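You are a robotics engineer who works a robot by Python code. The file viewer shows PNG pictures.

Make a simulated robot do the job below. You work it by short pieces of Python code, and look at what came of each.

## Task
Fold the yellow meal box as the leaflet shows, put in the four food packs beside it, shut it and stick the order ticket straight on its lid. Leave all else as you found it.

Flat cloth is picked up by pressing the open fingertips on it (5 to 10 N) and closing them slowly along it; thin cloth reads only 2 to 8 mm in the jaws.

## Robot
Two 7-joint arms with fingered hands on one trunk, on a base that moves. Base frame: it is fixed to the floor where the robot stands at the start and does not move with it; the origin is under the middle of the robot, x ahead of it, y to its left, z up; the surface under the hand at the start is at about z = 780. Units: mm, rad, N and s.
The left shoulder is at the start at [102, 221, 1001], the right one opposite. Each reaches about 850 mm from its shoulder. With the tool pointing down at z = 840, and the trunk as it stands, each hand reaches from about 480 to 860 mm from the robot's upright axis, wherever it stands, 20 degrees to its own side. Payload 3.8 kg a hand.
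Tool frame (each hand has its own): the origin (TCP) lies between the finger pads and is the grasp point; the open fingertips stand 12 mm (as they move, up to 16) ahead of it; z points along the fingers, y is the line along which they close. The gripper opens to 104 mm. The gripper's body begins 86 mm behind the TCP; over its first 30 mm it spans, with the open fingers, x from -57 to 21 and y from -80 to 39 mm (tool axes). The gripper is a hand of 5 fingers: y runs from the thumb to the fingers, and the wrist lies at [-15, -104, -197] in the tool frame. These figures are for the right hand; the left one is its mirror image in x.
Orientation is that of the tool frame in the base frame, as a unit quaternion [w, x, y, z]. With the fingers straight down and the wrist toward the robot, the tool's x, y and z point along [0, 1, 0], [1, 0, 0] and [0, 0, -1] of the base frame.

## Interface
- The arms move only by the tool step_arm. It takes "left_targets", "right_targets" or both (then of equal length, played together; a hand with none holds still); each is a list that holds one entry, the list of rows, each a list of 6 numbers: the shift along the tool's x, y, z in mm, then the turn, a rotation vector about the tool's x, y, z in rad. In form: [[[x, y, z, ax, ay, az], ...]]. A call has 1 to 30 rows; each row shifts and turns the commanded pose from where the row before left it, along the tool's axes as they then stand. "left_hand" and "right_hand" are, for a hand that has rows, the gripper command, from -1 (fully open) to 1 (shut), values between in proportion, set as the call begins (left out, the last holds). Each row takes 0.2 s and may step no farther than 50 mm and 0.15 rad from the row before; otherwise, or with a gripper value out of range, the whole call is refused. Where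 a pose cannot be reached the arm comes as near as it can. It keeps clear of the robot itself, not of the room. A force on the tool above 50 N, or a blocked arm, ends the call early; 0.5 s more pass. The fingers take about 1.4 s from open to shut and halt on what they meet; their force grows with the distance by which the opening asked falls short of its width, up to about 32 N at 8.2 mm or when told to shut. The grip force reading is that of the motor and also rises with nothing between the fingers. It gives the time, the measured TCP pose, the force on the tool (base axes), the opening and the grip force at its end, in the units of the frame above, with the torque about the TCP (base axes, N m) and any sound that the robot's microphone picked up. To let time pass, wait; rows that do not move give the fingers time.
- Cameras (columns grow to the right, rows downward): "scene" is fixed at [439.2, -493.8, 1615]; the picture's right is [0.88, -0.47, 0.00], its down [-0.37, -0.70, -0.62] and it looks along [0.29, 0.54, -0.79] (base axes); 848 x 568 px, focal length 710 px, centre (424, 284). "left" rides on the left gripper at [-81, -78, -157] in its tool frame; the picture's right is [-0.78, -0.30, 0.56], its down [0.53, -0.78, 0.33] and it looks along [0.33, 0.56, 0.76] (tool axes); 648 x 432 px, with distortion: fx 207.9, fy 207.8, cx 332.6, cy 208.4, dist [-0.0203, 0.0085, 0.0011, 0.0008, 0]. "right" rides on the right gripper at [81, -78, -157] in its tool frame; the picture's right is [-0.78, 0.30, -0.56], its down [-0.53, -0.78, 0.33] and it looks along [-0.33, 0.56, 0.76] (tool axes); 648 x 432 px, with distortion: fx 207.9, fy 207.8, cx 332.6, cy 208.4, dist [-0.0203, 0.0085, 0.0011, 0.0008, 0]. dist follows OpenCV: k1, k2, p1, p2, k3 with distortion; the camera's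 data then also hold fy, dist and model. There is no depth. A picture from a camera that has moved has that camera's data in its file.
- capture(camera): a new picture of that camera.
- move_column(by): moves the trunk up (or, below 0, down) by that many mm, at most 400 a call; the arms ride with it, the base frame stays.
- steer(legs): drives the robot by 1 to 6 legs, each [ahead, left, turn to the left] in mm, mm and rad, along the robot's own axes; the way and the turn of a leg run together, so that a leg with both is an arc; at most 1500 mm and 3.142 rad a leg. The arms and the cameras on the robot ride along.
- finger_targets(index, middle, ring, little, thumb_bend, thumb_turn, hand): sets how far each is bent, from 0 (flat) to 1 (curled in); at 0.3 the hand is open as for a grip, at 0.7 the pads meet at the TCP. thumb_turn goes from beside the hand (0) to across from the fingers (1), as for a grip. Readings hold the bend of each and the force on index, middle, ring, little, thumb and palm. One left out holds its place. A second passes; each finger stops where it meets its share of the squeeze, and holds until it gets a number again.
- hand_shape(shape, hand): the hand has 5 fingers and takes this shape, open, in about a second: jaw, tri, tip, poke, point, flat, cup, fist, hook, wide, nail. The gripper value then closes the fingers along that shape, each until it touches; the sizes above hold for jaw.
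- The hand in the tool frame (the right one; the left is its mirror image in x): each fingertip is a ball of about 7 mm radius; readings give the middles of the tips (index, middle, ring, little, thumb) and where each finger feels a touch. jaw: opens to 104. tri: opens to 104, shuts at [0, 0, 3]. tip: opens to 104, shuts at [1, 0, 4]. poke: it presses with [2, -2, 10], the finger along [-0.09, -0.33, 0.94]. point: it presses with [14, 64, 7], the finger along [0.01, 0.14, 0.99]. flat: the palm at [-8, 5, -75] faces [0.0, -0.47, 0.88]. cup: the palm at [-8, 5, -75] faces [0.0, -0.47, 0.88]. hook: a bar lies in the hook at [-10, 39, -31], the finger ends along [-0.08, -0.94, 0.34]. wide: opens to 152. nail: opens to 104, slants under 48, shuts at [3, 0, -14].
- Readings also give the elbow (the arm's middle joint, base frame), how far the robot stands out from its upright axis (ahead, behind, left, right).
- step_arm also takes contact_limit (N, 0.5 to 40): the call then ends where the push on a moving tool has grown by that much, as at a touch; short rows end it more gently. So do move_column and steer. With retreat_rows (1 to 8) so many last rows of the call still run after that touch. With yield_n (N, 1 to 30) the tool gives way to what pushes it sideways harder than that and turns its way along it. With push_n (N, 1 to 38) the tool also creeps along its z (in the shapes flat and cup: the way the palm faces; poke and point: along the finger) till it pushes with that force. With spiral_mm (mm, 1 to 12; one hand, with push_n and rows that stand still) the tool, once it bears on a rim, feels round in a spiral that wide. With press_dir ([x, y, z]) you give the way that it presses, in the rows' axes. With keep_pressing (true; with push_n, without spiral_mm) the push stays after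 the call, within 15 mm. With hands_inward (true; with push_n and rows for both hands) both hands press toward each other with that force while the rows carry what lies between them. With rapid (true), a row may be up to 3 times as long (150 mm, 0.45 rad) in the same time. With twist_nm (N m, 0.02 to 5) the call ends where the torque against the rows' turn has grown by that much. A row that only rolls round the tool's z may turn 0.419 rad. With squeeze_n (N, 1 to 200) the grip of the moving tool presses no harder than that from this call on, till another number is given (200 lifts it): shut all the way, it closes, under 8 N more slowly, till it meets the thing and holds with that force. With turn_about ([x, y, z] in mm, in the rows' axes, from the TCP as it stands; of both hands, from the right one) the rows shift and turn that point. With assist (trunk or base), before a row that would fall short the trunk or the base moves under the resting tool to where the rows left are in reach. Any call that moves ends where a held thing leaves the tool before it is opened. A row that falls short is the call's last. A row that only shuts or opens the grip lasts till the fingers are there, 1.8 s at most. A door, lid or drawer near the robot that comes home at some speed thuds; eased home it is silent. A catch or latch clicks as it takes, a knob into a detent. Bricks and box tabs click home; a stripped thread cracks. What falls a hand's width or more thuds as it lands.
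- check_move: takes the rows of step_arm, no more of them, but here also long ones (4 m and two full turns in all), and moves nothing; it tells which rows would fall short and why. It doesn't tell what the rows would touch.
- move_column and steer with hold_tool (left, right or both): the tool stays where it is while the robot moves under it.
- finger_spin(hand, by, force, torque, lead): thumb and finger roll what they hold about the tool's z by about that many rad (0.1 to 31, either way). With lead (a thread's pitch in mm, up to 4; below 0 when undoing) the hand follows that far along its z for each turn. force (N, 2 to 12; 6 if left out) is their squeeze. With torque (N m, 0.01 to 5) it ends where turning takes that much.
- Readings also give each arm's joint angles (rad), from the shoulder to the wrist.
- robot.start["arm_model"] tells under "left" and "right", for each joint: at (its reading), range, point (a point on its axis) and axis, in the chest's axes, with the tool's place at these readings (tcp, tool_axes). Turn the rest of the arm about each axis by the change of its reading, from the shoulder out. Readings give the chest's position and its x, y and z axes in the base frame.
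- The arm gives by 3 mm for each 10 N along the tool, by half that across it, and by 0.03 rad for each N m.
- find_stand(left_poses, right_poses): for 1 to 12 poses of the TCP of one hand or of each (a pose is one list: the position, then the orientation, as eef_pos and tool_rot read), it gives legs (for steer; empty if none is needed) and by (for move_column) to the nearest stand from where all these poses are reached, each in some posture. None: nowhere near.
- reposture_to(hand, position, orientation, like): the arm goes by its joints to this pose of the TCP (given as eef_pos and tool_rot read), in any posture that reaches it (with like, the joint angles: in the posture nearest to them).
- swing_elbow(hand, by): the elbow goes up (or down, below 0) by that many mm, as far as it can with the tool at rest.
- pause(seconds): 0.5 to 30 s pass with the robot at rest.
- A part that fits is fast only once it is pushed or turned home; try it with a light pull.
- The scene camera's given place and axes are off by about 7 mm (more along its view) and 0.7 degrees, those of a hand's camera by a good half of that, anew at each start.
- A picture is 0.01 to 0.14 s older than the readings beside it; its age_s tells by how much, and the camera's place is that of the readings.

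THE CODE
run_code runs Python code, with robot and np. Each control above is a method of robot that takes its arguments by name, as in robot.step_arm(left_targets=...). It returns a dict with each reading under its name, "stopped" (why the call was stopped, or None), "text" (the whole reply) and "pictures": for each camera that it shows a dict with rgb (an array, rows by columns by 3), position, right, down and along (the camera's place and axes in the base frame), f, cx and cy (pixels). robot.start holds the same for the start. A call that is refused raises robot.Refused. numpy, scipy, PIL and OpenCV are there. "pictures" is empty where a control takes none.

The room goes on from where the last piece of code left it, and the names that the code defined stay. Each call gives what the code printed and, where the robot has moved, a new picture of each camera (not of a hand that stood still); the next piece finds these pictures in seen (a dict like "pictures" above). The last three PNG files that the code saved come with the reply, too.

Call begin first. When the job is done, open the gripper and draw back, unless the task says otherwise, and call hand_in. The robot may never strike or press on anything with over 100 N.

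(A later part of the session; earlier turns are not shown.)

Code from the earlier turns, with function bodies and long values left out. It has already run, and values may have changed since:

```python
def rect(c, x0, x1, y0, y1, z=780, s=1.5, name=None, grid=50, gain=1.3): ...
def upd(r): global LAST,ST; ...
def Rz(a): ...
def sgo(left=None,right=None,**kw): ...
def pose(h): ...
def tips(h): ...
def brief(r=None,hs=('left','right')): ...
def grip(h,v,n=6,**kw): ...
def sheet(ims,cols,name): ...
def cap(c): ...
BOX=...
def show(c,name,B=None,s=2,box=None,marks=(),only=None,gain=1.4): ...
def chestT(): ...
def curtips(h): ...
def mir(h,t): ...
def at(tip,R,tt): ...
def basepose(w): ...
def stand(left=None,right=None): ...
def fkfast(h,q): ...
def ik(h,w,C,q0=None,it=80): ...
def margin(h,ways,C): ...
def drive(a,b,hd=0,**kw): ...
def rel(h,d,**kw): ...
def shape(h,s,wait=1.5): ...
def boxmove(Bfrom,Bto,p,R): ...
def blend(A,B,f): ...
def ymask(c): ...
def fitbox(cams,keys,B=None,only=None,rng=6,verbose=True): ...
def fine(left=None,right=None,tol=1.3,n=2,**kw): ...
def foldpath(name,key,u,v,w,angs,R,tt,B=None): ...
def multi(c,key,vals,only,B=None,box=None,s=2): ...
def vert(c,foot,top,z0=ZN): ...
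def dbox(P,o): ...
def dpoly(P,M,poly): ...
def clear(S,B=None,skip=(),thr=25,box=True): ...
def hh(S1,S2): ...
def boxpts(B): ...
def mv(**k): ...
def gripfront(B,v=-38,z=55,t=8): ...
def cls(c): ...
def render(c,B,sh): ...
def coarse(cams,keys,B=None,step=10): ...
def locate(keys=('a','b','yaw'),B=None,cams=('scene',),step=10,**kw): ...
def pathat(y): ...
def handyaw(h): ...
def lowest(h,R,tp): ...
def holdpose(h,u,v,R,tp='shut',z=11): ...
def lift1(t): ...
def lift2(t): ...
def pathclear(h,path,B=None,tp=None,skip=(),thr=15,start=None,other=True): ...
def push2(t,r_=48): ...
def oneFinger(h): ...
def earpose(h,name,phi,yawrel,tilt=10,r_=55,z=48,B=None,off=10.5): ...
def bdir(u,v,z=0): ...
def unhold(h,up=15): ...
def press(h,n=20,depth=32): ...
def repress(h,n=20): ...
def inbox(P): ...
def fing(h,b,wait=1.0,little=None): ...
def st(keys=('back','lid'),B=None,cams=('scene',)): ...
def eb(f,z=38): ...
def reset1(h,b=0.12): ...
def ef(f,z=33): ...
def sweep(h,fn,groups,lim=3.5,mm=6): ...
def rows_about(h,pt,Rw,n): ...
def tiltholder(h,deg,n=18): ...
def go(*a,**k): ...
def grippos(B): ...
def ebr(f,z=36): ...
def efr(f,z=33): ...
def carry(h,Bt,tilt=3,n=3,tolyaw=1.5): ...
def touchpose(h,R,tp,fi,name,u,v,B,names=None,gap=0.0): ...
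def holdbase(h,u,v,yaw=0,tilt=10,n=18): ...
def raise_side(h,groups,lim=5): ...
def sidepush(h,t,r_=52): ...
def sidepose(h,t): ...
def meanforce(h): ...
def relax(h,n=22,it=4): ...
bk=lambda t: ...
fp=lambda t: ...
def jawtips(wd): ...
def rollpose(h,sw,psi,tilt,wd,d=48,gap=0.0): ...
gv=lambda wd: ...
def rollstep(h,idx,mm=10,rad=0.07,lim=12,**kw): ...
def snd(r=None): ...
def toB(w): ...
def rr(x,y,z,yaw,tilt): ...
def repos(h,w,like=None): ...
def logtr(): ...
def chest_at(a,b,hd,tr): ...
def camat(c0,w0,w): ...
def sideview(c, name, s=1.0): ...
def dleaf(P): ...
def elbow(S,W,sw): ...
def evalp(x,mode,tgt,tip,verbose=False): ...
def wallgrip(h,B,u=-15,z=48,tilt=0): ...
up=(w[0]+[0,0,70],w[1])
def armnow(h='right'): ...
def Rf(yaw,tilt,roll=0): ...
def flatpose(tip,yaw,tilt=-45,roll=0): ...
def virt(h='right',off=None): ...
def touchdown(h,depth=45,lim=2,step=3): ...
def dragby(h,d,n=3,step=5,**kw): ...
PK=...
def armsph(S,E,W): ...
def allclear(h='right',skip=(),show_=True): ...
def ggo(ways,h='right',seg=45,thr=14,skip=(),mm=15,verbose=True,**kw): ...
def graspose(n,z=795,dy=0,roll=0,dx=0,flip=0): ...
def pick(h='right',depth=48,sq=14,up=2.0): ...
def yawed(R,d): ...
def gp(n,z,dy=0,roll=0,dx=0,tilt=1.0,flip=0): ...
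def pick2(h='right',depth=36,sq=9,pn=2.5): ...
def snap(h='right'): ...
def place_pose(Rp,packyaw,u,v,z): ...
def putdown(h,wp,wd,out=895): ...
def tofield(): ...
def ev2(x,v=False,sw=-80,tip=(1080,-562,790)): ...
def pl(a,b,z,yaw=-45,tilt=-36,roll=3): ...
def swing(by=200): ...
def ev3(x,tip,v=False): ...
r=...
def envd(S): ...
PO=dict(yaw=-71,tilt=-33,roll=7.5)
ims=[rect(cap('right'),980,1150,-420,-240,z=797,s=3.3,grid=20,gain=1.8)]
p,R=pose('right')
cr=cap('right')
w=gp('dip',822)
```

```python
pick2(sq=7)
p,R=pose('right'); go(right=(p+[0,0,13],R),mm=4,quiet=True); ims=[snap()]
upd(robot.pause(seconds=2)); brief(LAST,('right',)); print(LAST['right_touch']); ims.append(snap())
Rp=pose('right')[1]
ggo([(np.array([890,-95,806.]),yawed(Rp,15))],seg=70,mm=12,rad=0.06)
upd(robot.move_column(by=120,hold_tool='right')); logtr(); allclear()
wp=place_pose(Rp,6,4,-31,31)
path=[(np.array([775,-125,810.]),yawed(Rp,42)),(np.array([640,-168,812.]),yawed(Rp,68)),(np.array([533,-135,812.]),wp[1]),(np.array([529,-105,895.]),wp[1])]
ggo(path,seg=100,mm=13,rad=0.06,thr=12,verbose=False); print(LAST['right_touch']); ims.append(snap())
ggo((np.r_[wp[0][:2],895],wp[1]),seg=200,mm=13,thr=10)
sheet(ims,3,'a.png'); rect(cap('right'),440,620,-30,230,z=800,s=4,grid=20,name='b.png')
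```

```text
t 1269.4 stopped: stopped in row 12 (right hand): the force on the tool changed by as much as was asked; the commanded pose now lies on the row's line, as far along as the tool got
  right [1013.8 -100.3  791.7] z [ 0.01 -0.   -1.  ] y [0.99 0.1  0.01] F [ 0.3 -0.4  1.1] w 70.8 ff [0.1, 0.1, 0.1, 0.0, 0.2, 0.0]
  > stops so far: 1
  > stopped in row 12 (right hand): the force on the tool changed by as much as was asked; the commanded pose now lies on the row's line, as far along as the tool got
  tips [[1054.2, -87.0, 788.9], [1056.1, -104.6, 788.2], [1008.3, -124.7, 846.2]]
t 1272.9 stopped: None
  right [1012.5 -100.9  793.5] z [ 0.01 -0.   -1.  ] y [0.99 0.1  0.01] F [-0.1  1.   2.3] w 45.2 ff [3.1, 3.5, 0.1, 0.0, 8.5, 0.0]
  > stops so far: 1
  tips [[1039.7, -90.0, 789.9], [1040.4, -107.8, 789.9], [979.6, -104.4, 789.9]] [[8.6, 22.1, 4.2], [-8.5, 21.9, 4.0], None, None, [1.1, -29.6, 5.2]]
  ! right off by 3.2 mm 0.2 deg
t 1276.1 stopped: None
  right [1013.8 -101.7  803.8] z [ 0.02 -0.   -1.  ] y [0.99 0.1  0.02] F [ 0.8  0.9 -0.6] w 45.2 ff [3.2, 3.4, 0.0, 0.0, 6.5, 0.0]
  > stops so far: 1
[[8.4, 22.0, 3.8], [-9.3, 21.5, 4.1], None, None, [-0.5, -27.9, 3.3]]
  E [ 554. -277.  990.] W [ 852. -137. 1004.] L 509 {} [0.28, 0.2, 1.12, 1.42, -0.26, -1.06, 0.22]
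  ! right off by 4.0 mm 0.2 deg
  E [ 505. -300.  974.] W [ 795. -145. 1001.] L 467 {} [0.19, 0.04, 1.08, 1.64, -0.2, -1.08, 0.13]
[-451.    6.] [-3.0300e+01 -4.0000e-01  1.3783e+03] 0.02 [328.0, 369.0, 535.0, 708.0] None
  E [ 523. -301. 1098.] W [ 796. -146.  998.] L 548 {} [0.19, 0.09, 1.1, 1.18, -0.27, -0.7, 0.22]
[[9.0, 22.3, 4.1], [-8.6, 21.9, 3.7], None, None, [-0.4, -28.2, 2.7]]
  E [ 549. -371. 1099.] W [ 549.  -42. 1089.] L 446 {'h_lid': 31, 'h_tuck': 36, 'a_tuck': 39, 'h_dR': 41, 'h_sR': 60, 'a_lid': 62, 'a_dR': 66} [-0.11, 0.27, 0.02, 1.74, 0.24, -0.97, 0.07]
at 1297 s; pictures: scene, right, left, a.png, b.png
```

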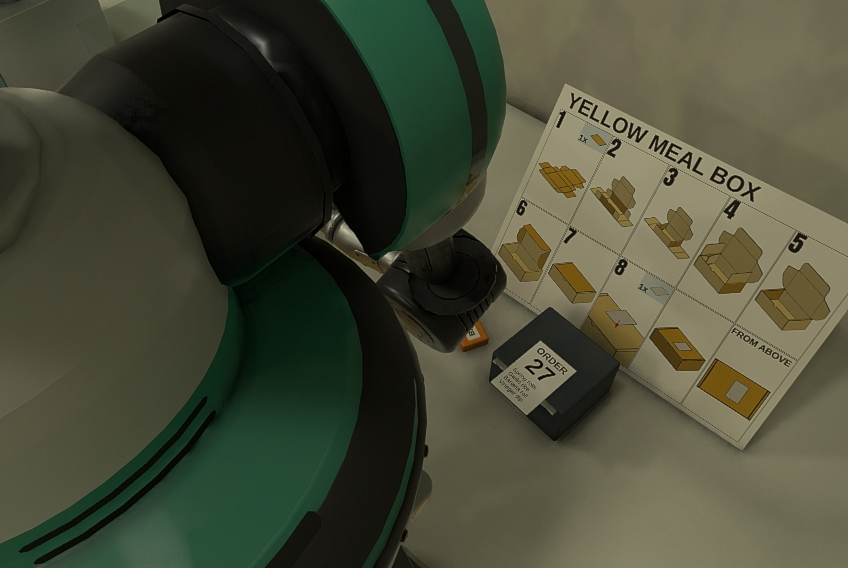

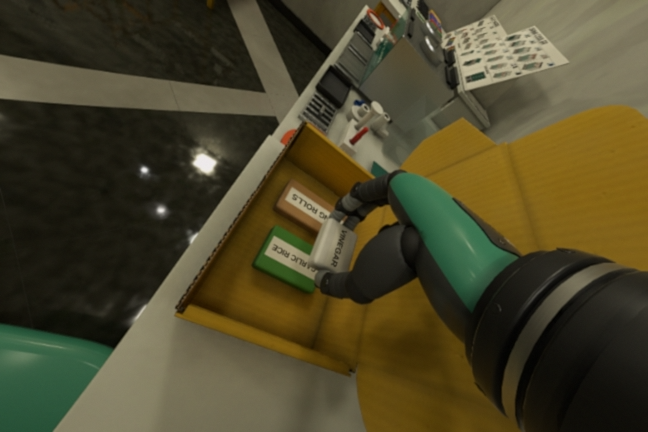

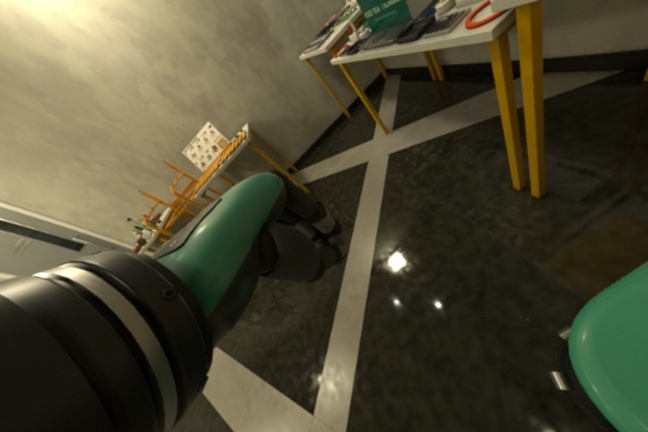

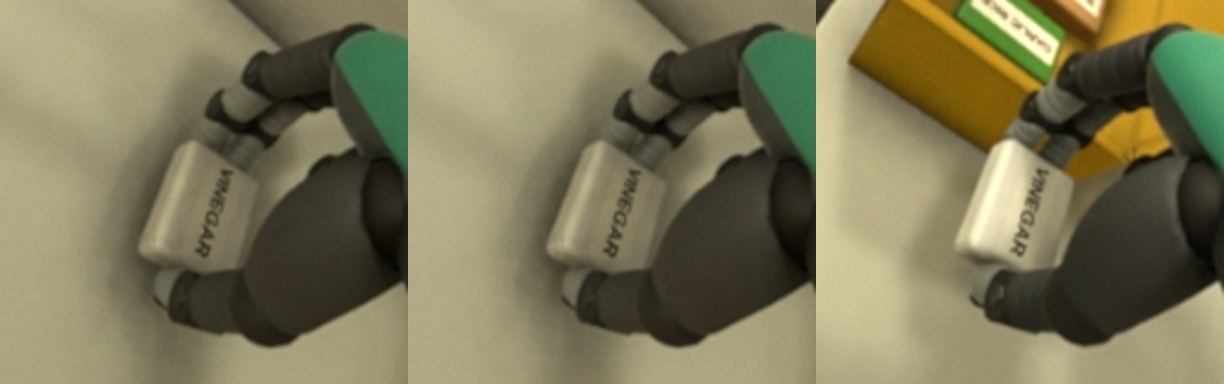

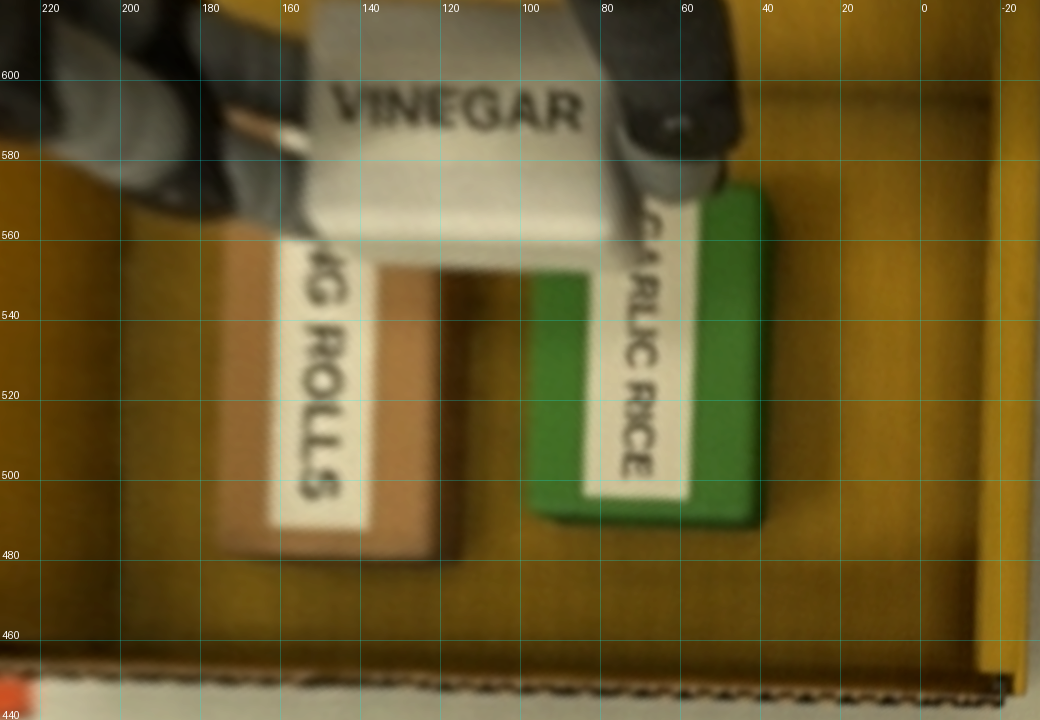

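```python
wp=place_pose(Rp,6,4,-29,31)
putdown('right',wp,54)
rect(cap('right'),440,620,-30,230,z=815,s=4,grid=20,name='b.png')
path=[(np.array([529,-110,895.]),Rf(89,1)),(np.array([560,-185,860.]),Rf(80,1)),(np.array([660,-250,850.]),Rf(35,1)),(np.array([690,-285,850.]),Rf(-5,1))]
print(pathclear('right',path,thr=30,skip=('table',)))
ggo(path,seg=130,mm=22,thr=12,rh=gv(58))
rect(cap('right'),630,790,-350,-190,z=797,s=5,grid=20,name='a.png')
```

```text
! right off by 3.5 mm 0.3 deg
t 1303.5 stopped: stopped in row 7 (right hand): the force on the tool changed by as much as was asked; the commanded pose now lies on the row's line, as far along as the tool got
  right [532.6  70.7 815.7] z [ 0.01  0.02 -1.  ] y [0.02 1.   0.02] F [0.4 0.8 0.4] w 43.6 ff [3.5, 3.2, 0.1, 0.0, 6.7, 0.1]
  > stops so far: 1
  > stopped in row 7 (right hand): the force on the tool changed by as much as was asked; the commanded pose now lies on the row's line, as far along as the tool got
  tips [[523.7, 97.3, 811.8], [542.9, 97.5, 812.2], [556.5, 64.7, 882.2]]
t 1306.0 stopped: None
  right [532.4  70.6 815.4] z [ 0.01  0.02 -1.  ] y [0.02 1.   0.02] F [-1.1  0.1  0.1] w 54.6 ff [0.0, 0.1, 0.0, 0.0, 0.1, 0.0]
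  > stops so far: 1
{'tR': 22, 'iR': 24, 'sR': 24}
  E [ 552. -459. 1115.] W [ 543. -130. 1090.] L 385 {'h_lid': 34, 'h_sR': 37, 'h_dR': 37, 'h_tuck': 49} [-0.43, 0.28, 0.08, 2.0, 0.23, -0.92, 0.09]
  E [ 548. -539. 1156.] W [ 542. -216. 1093.] L 335 {'h_dR': 34, 'h_sR': 50} [-0.75, 0.26, 0.14, 2.2, 0.24, -0.81, 0.09]
  E [ 536. -591. 1200.] W [ 559. -295. 1056.] L 345 {'h_dR': 62} [-0.99, 0.21, 0.2, 2.16, 0.18, -0.55, 0.21]
  E [ 486. -595. 1195.] W [ 558. -306. 1052.] L 347 {'h_dR': 69} [-0.98, 0.03, 0.27, 2.16, 0.08, -0.56, 0.28]
  E [ 464. -598. 1196.] W [ 565. -321. 1050.] L 348 {} [-0.98, -0.05, 0.33, 2.15, -0.02, -0.56, 0.43]
  E [ 456. -594. 1194.] W [ 570. -322. 1048.] L 352 {} [-0.97, -0.08, 0.36, 2.14, -0.15, -0.62, 0.66]
  E [ 456. -592. 1189.] W [ 579. -325. 1041.] L 359 {} [-0.96, -0.08, 0.39, 2.11, -0.26, -0.68, 0.9]
  E [ 450. -586. 1184.] W [ 577. -316. 1046.] L 356 {} [-0.93, -0.1, 0.39, 2.12, -0.36, -0.82, 1.12]
  E [ 454. -580. 1177.] W [ 577. -305. 1044.] L 359 {'h_printer': 60} [-0.9, -0.09, 0.38, 2.11, -0.43, -0.98, 1.35]
  E [ 468. -573. 1169.] W [ 581. -290. 1043.] L 365 {'h_printer': 48} [-0.86, -0.04, 0.37, 2.09, -0.44, -1.16, 1.56]
at 1320 s; pictures: scene, right, b.png, a.png
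```

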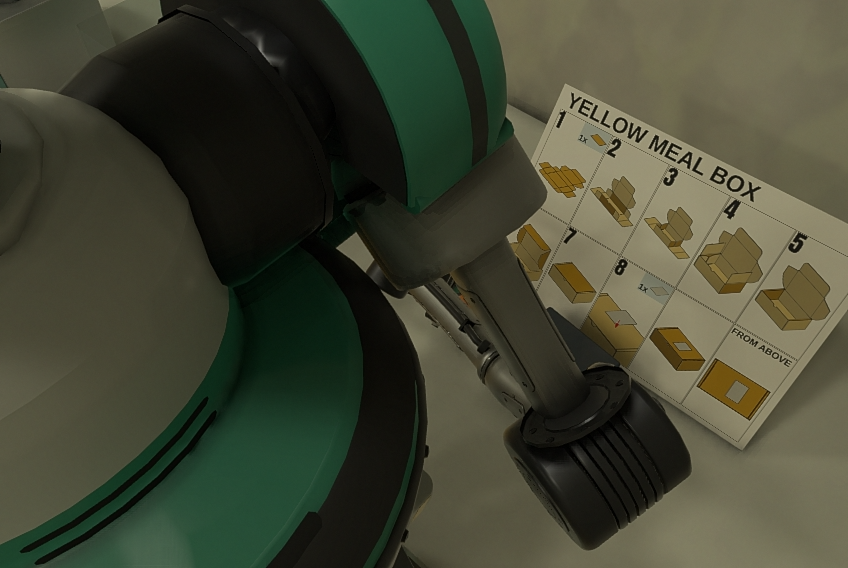

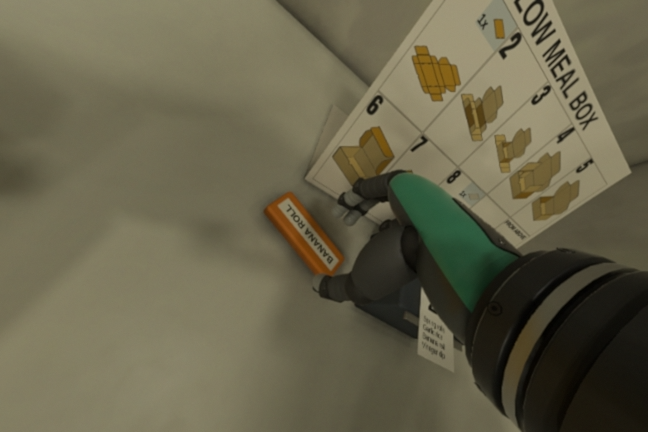

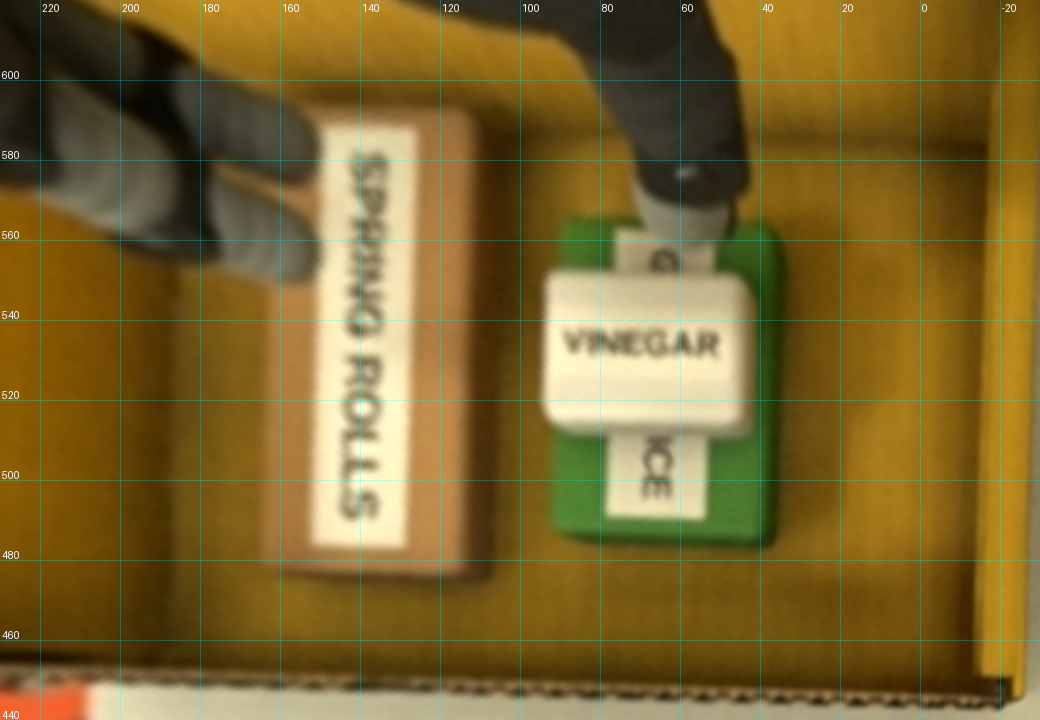

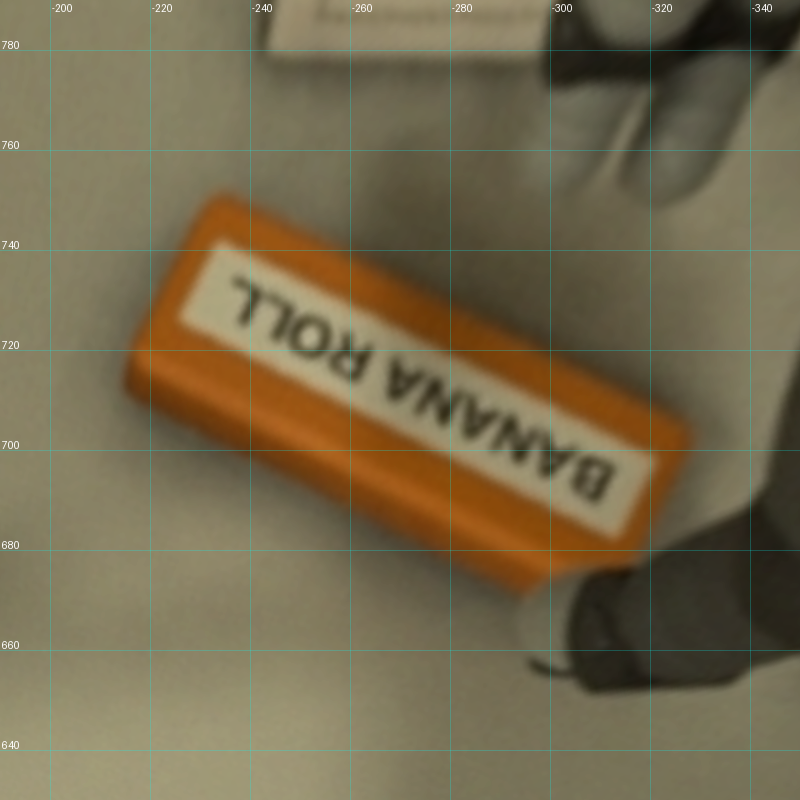

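```python
PK['banana'].update(c=(712,-273.5),yaw=-26.5)
w=gp('banana',822); ggo(w,seg=90,mm=12,thr=12); fine(right=w); allclear()
pick2(sq=8)
p,R=pose('right'); go(right=(p+[0,0,13],R),mm=4,quiet=True); ims=[snap()]
upd(robot.pause(seconds=2)); brief(LAST,('right',)); print(LAST['right_touch']); ims.append(snap())
Rp=pose('right')[1]
wp=place_pose(Rp,-26.5,11,50,36)
path=[(np.array([660,-255,808.]),yawed(Rp,40)),(np.array([580,-200,810.]),yawed(Rp,90)),(np.array([533,-135,812.]),wp[1]),(np.array([529,-105,895.]),wp[1])]
print(pathclear('right',path,thr=30,skip=('table','banana')))
ggo(path,seg=100,mm=13,rad=0.07,thr=12,verbose=False); print(LAST['right_touch']); ims.append(snap())
ggo((np.r_[wp[0][:2]+[-6,0],895],wp[1]),seg=140,mm=13,thr=10)
sheet(ims,3,'a.png')
```

```text
E [ 495. -554. 1154.] W [ 591. -264. 1030.] L 385 {'h_printer': 45, 'h_leaf': 62, 'h_supp': 63, 'h_dR': 67} [-0.78, 0.05, 0.34, 2.0, -0.4, -1.32, 1.74]
  E [ 521. -531. 1141.] W [ 608. -238. 1018.] L 409 {'h_leaf': 46, 'h_supp': 47, 'h_printer': 48, 'h_dR': 62} [-0.69, 0.15, 0.32, 1.9, -0.33, -1.46, 1.91]
  E [ 539. -532. 1149.] W [ 610. -238. 1019.] L 410 {'h_leaf': 45, 'h_supp': 46, 'h_printer': 46, 'h_dR': 64} [-0.72, 0.22, 0.28, 1.9, -0.27, -1.48, 1.96]
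t 1325.6 stopped: stopped in row 12 (right hand): the force on the tool changed by as much as was asked; the commanded pose now lies on the row's line, as far along as the tool got
  right [ 715.3 -274.1  792.4] z [ 0.01 -0.01 -1.  ] y [ 0.9  -0.44  0.01] F [-0.8  0.9  0.4] w 57.9 ff [0.0, 0.0, 0.0, 0.0, 0.7, 0.1]
  > stops so far: 1
  > stopped in row 12 (right hand): the force on the tool changed by as much as was asked; the commanded pose now lies on the row's line, as far along as the tool got
  tips [[751.8, -281.5, 789.5], [743.4, -297.7, 788.8], [697.2, -292.1, 849.4]]
t 1329.5 stopped: None
  right [ 715.  -274.5  792.5] z [ 0.01 -0.01 -1.  ] y [ 0.89 -0.45  0.01] F [ 0.1 -0.7  3.5] w 32.6 ff [3.9, 4.3, 0.1, 0.0, 11.2, 0.0]
  > stops so far: 1
  tips [[738.3, -276.9, 788.4], [730.4, -292.3, 788.9], [688.8, -262.2, 789.9]] [[7.8, 17.1, 3.9], [-9.7, 15.7, 3.3], None, None, [0.8, -25.7, 5.4]]
t 1332.6 stopped: None
  right [ 715.8 -272.7  804.3] z [ 0.01 -0.01 -1.  ] y [ 0.89 -0.45  0.02] F [ 0.4 -0.8 -0.7] w 32.5 ff [3.6, 4.8, 0.0, 0.0, 8.2, 0.1]
  > stops so far: 1
[[8.2, 17.5, 4.1], [-9.0, 17.8, 3.7], None, None, [-0.4, -22.8, 2.9]]
{}
  ! right off by 4.3 mm 0.5 deg
  ! right off by 3.2 mm 0.5 deg
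  ! right off by 3.1 mm 0.4 deg
[[9.3, 16.5, 4.6], [-8.7, 16.1, 4.5], None, None, [-0.2, -24.2, 3.4]]
  ! right off by 4.1 mm 0.3 deg
  E [ 701. -359. 1201.] W [ 547.  -89. 1092.] L 410 {'h_sR': 29, 'h_lid': 32, 'h_dR': 39, 'h_tuck': 41, 'a_tuck': 67} [-0.09, 0.96, -0.52, 1.9, 0.25, -0.8, 0.88]
  E [ 642. -262. 1168.] W [ 547.   43. 1087.] L 509 {'h_lid': 33, 'a_tuck': 34, 'h_tuck': 38, 'h_dL': 46, 'a_lid': 59} [0.36, 0.7, -0.63, 1.42, 0.44, -0.79, 0.55]
at 1351 s; pictures: scene, right, a.png
```

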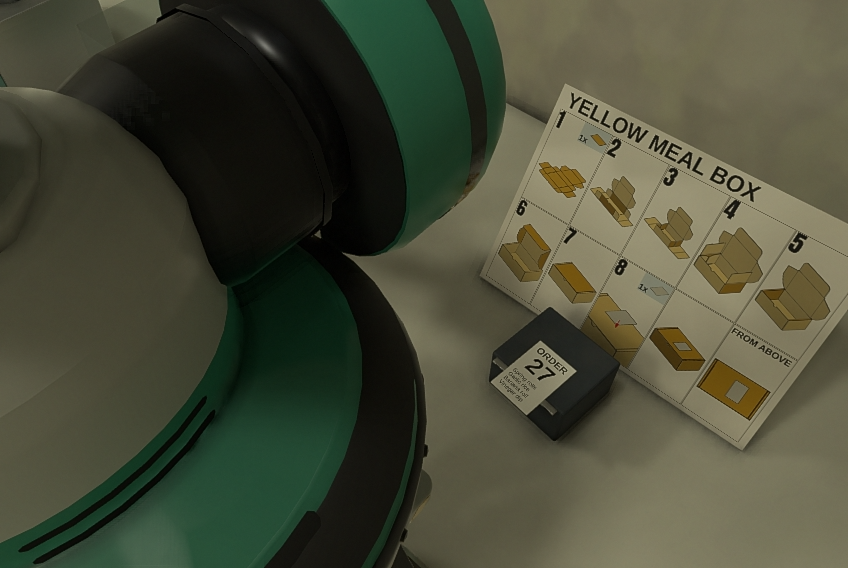

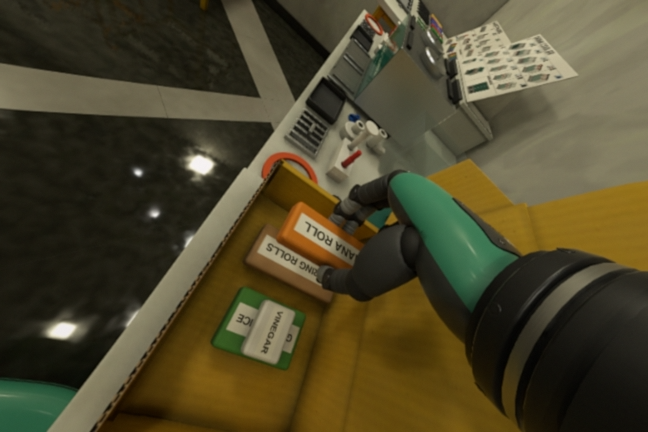

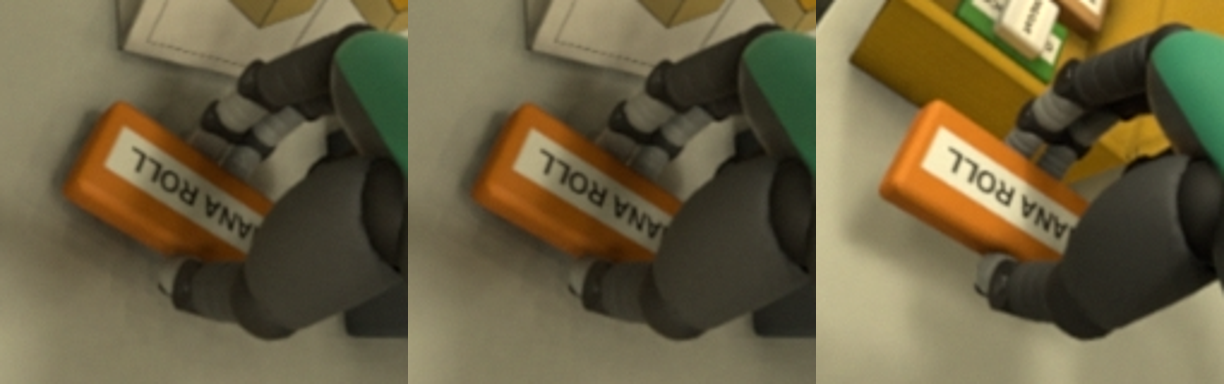

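```python
wp=place_pose(Rp,-26.5,13,50,37)
putdown('right',wp,44); allclear()
ggo([(np.array([525,30,905.]),Rf(89,1))],seg=130,mm=22,thr=12)
cr=cap('right'); rect(cr,440,620,-30,230,z=818,s=4,grid=20,name='b.png'); show(cr,'a.png',False,s=3.5,box=(170,100,460,360))
```

```text
t 1356.6 stopped: stopped in row 9 (right hand): the force on the tool changed by as much as was asked; the commanded pose now lies on the row's line, as far along as the tool got
  right [542.7 148.5 814.2] z [ 0.01  0.01 -1.  ] y [0.02 1.   0.01] F [ 0.8 -0.5  0.1] w 33.1 ff [3.8, 4.4, 0.0, 0.1, 8.1, 0.0]
  > stops so far: 1
  > stopped in row 9 (right hand): the force on the tool changed by as much as was asked; the commanded pose now lies on the row's line, as far along as the tool got
  tips [[534.3, 170.2, 810.8], [552.4, 169.7, 810.7], [568.3, 143.2, 879.6]]
t 1359.1 stopped: None
  right [542.5 148.2 814. ] z [ 0.01  0.01 -1.  ] y [0.02 1.   0.01] F [-0.3  0.   0. ] w 42.4 ff [0.0, 0.0, 0.1, 0.1, 0.3, 0.1]
  > stops so far: 1
  ! right off by 3.5 mm 0.0 deg
  E [ 644. -264. 1169.] W [ 554.   43. 1092.] L 509 {'h_lid': 26, 'a_tuck': 28, 'h_tuck': 31, 'h_dL': 41, 'a_lid': 58} [0.35, 0.7, -0.61, 1.42, 0.46, -0.8, 0.53]
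  ! right off by 3.3 mm 0.2 deg
  E [ 692. -355. 1192.] W [ 537.  -80. 1098.] L 412 {'h_sR': 38, 'h_lid': 43, 'h_tuck': 50, 'h_dR': 51, 'a_tuck': 69} [-0.06, 0.92, -0.5, 1.89, 0.26, -0.83, 0.83]
at 1364 s; pictures: scene, right, b.png, a.png
```

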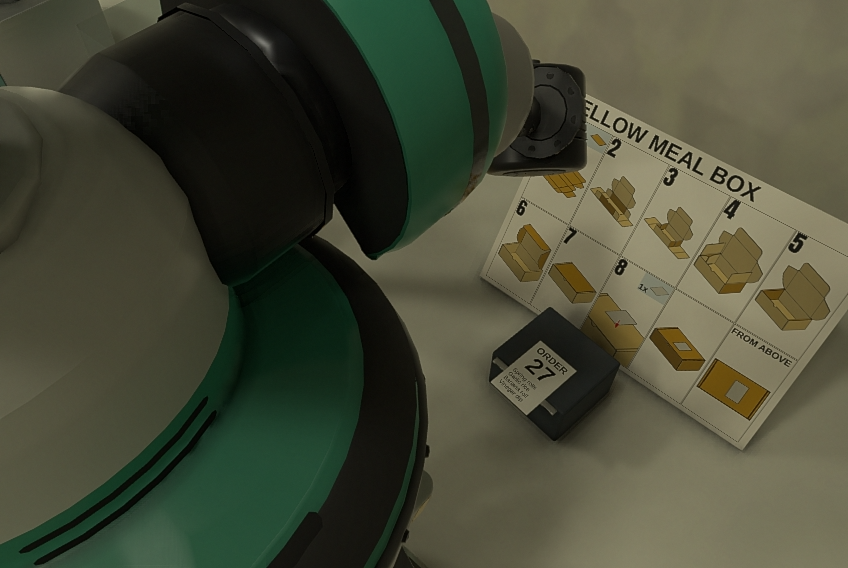

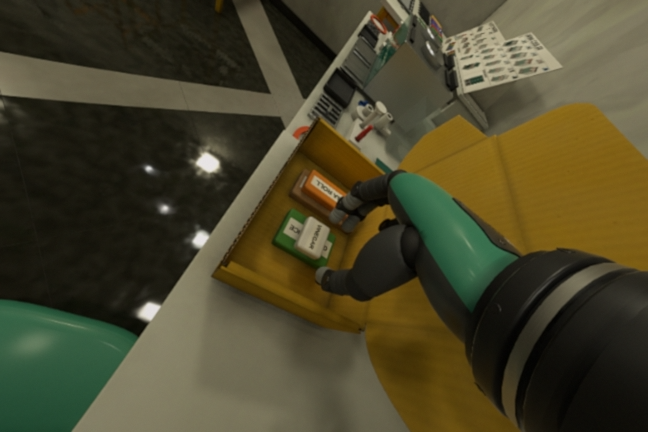

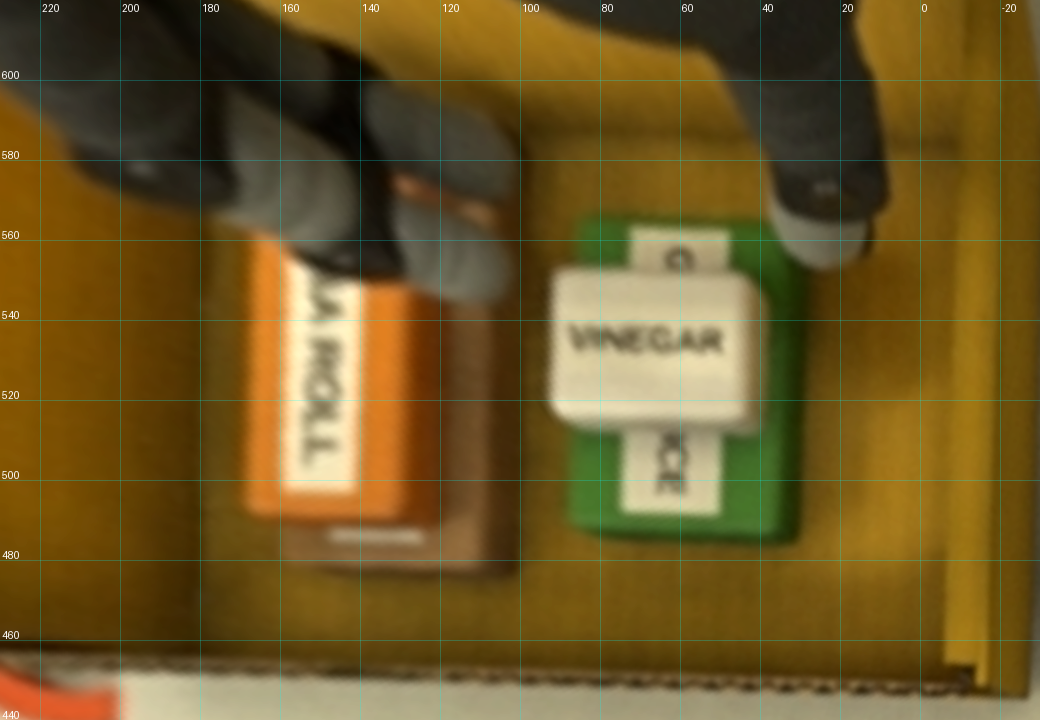

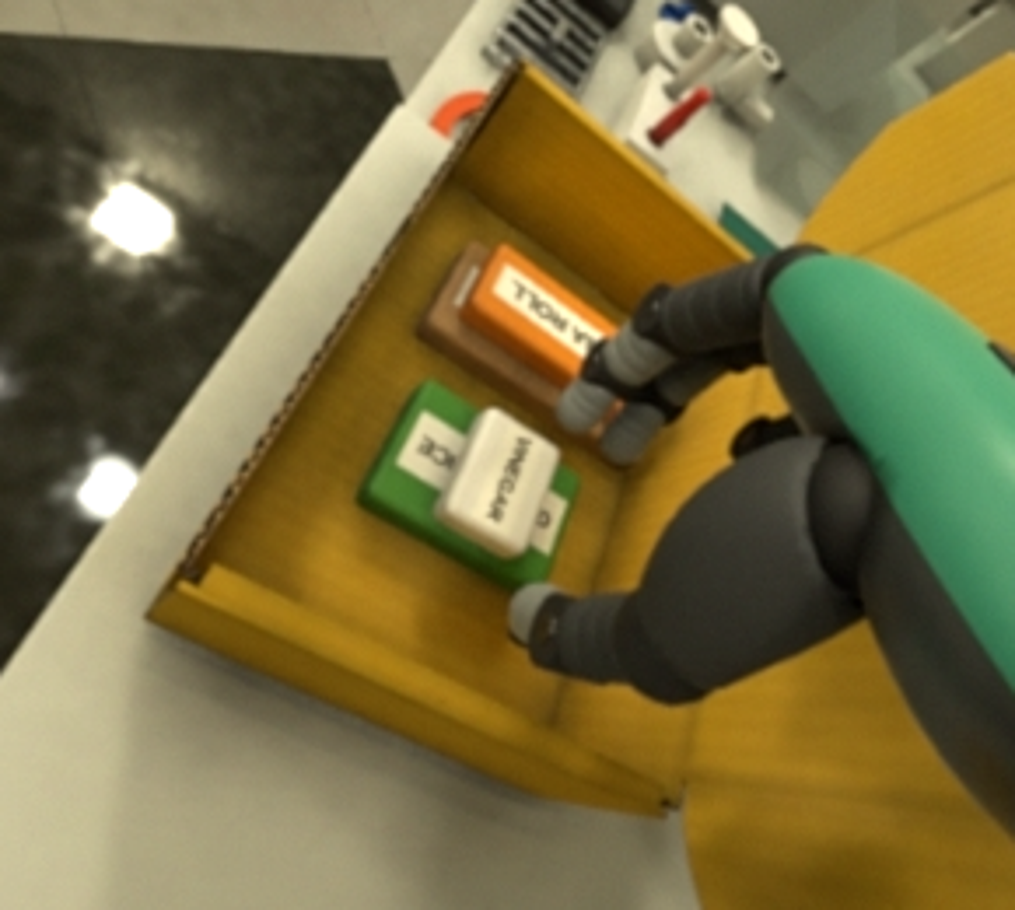

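```python
BOX.update(locate(('a','b','yaw','back','lid'),cams=('right',),step=2))
shape('right','jaw',0.3); grip('right',gv(40),5)
w=wallgrip('right',BOX,u=-8); w=(w[0],Rz(6)@w[1]); up=(w[0]+[0,0,70],w[1])
print(pathclear('right',[up,w],thr=25))
sgo(right=[up],mm=25,quiet=True); fine(right=up); sgo(right=w,mm=10,contact_limit=4); fine(right=w)
r=grip('right',1,8,squeeze_n=14); brief(r,('right',))
p,R=pose('right')
ggo((p+[5,-170,0.5],R),seg=60,mm=6,rad=0.02,skip=('h_sR',),thr=-50)
r=grip('right',gv(40),6); brief(r,('right',))
p,R=pose('right'); sgo(right=[(p+[0,0,75],R)],mm=20)
BOX.update(locate(('a','b','yaw','back','lid'),dict(BOX,a=BOX['a']+5,b=BOX['b']-170),cams=('right',),step=4))
show(cap('right'),'a.png',BOX,s=2)
```

```text
{'a': 531.5, 'b': 98.5, 'yaw': -2.4, 'back': 88.5, 'lid': -1.8} n 175 med 0.64
Traceback (most recent call last):
  File "code167", line 2, in <module>
    shape('right','jaw',0.3); grip('right',gv(40),5)
    ~~~~~^^^^^^^^^^^^^^^^^^^
  File "code23", line 6, in shape
    if wait: upd(robot.pause(seconds=wait))
                 ~~~~~~~~~~~^^^^^^^^^^^^^^
Refused: 0.3 is not a number from 0.5 to 30
at 1365 s; pictures: scene, right
```

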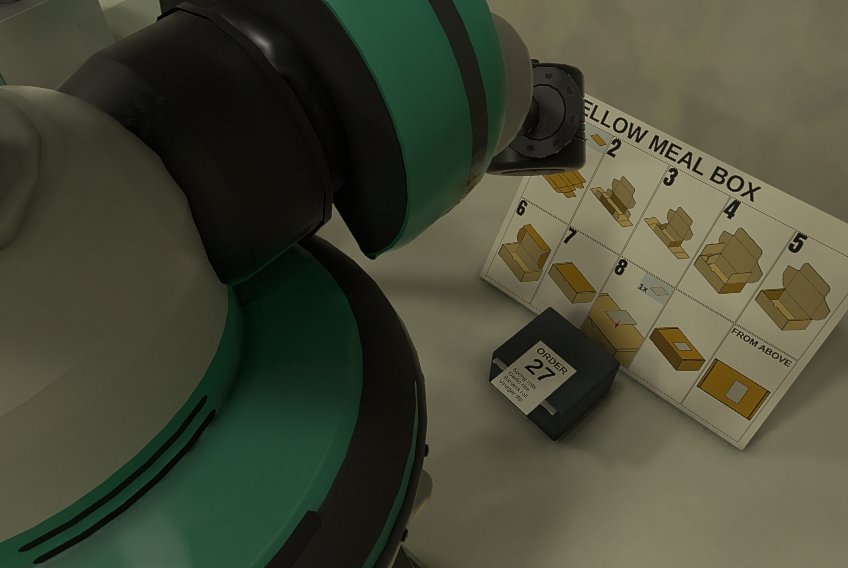

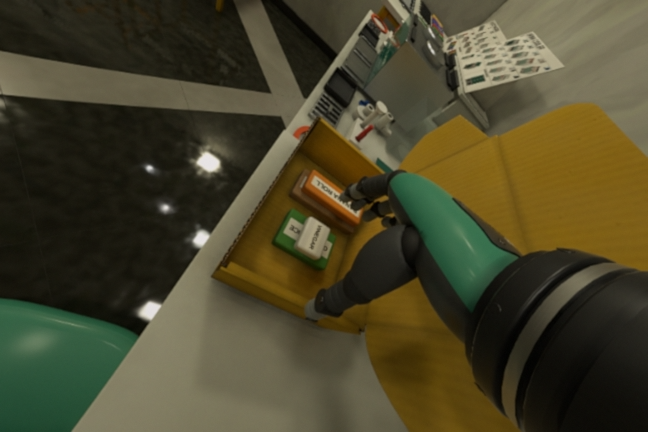

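```python
BOX.update(a=530.5,b=99,yaw=-1.8,back=86,lid=0)
shape('right','tri',0.5); grip('right',gv(40),5)
w=wallgrip('right',BOX,u=-3); up=(w[0]+[0,0,70],w[1])
print(pathclear('right',[up,w],thr=25))
sgo(right=[up],mm=25,quiet=True); fine(right=up); sgo(right=w,mm=10,contact_limit=4); fine(right=w)
r=grip('right',1,8,squeeze_n=14); brief(r,('right',))
p,R=pose('right')
sgo(right=(p+[5,-170,0.5],Rz(1.8)@R),mm=6,rad=0.02); allclear()
r=grip('right',gv(40),6); brief(r,('right',))
p,R=pose('right'); sgo(right=[(p+[0,0,75],R)],mm=20)
BOX.update(locate(('a','b','yaw','back','lid'),dict(BOX,a=BOX['a']+2,b=BOX['b']-170,yaw=0),cams=('right',),step=4))
show(cap('right'),'a.png',BOX,s=2)
```

```text
{'iR': 2, 'tR': 3, 'sR': 8, 'eBR': 9, 'eFR': 19}
t 1375.3 stopped: None
  right [523.  -20.3 829.9] z [ 0. -0. -1.] y [ 0.03  1.   -0.  ] F [1.  0.2 1.7] w 39.7 ff [0.0, 0.0, 2.1, 0.0, 0.0, 0.0]
  > stops so far: 1
t 1379.5 stopped: None
  right [523.9 -21.2 828.6] z [-0.01  0.   -1.  ] y [0.03 1.   0.  ] F [-0.1  2.3  6.4] w 4.2 ff [7.6, 9.2, 0.1, 0.0, 14.1, 0.0]
  > stops so far: 1
t 1385.6 stopped: None
  right [ 528.1 -191.8  829.1] z [-0.01  0.   -1.  ] y [0.01 1.   0.  ] F [0.8 1.2 2.5] w 3.8 ff [7.9, 7.9, 0.0, 0.0, 13.6, 0.0]
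  > stops so far: 1
  E [ 685. -506. 1237.] W [ 544. -297. 1025.] L 370 {} [-0.91, 0.86, -0.22, 2.07, -0.41, -0.54, 1.23]
t 1388.6 stopped: None
  right [ 528.4 -193.1  832. ] z [-0.01  0.01 -1.  ] y [0.01 1.   0.  ] F [-0.6 -2.4  8.6] w 40.6 ff [0.0, 0.0, 8.1, 0.0, 0.0, 0.0]
  > stops so far: 1
t 1390.1 stopped: None
  right [ 530.8 -193.6  900.7] z [-0.01 -0.   -1.  ] y [ 0.01  1.   -0.  ] F [-0.5 -0.4  1.2] w 40.6 ff [0.0, 0.0, 0.1, 0.0, 0.0, 0.0]
  > stops so far: 1
  ! right off by 6.8 mm 0.5 deg
{'a': 530.9, 'b': -72.9, 'yaw': 1.1, 'back': 87.0, 'lid': 0.2} n 222 med 0.77
at 1390 s; pictures: scene, right, a.png
```

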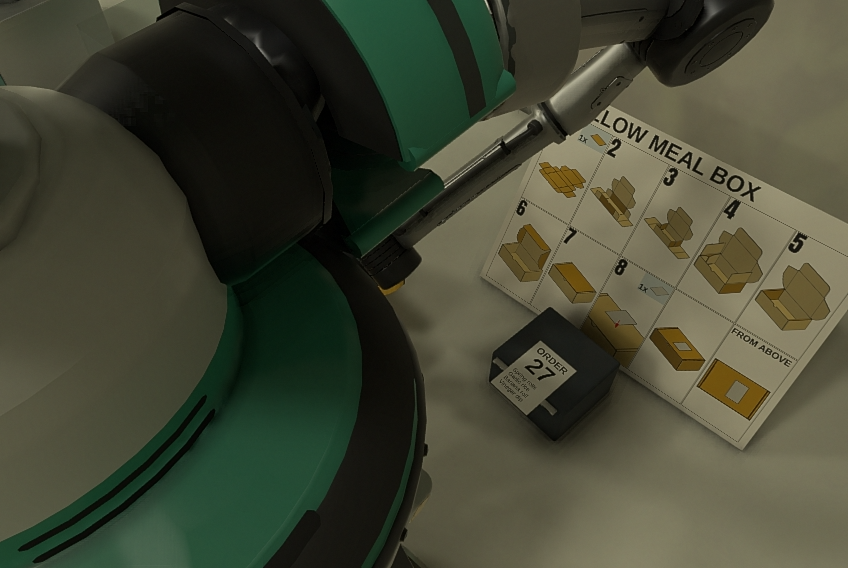

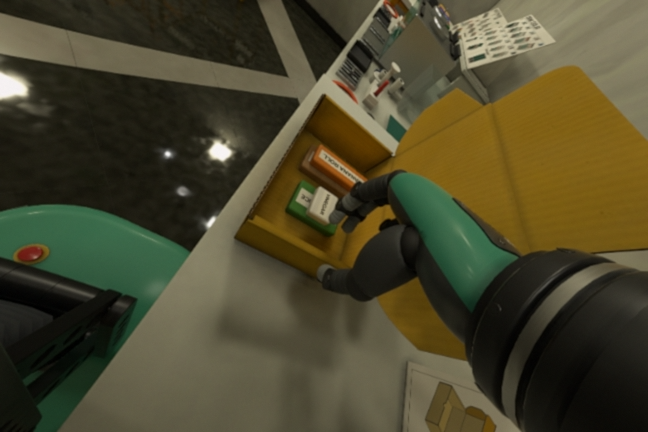

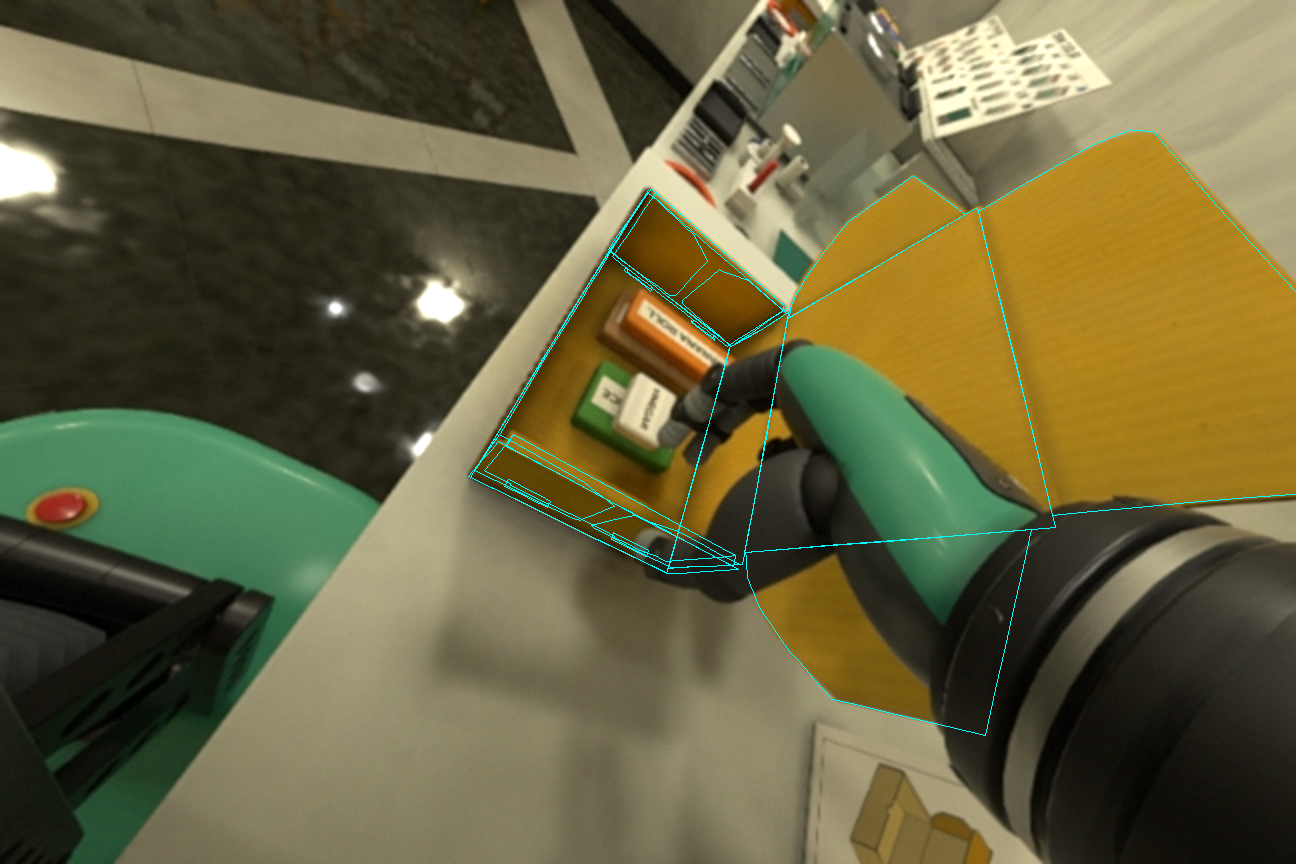

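```python
p,R=pose('right'); sgo(right=(p+[-20,0,25],R),quiet=True)
drive(-200,-370,90); drive(-220,-80,90)
sgo(right=[rr(330,-300,980,10,10),rr(470,-260,1050,25,20)],mm=40); print(LAST['right_joint angles'])
drive(-220,-75,0); print(LAST['stands out'])
upd(robot.move_column(by=-150)); logtr()
sgo(left=[rr(420,330,880,-20,20),rr(480,260,1000,-25,20)],right=[rr(475,-260,950,25,20),rr(480,-260,1000,25,20)],mm=40); print(LAST['left_joint angles'],LAST['right_joint angles'])
BOX.update(locate(('a','b','yaw','back','lid','dL','dR','tuck'),cams=('scene',),step=3))
show(cap('scene'),'a.png',BOX,s=3,box=(130,70,480,440))
```

```text
at [-185.6 -365.7   88.9] None
at [-223.9  -75.1   89.9] None
t 1400.0 stopped: None
  right [  38.3  396.1 1052.3] z [-0.15  0.31 -0.94] y [-0.4   0.85  0.34] F [ 0.1 -0.  -1. ] w 40.6 ff [0.0, 0.0, 0.0, 0.0, 0.0, 0.0]
  > stops so far: 1
  ! right off by 3.2 mm 0.3 deg
[-0.991, 1.957, 0.325, 2.007, -0.583, -0.272, 2.225]
at [-220.7  -74.6   -2.1] None
[522.0, 376.0, 535.0, 565.0]
[-299.  157.] [-9.3000e+00  5.0000e-01  1.2282e+03] 3.78 [522.0, 377.0, 532.0, 577.0] None
t 1409.4 stopped: None
  left [ 267.   168.9 1000.3] z [ 0.3  -0.16 -0.94] y [ 0.84 -0.42  0.34] F [ 0.4  0.5 -0.2] w 0.0 ff [0.1, 0.1, 0.0, 0.0, 0.1, 0.1]
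  right [ 250.4 -351.1 1000.3] z [ 0.31  0.13 -0.94] y [0.87 0.37 0.34] F [ 0.3  0.3 -0.5] w 40.6 ff [0.0, 0.0, 0.1, 0.0, 0.1, 0.0]
  > stops so far: 1
[-0.714, 1.599, 0.527, 2.19, 0.981, -0.412, 0.543] [-0.29, 1.962, -0.045, 2.185, 0.297, -0.185, 1.473]
{'a': 528.3, 'b': -72.2, 'yaw': 1.3, 'back': 85.0, 'lid': 0.5, 'dL': 14.6, 'dR': 0.6, 'tuck': 1.6} n 190 med 0.22
at 1409 s; pictures: scene, right, left, a.png
```

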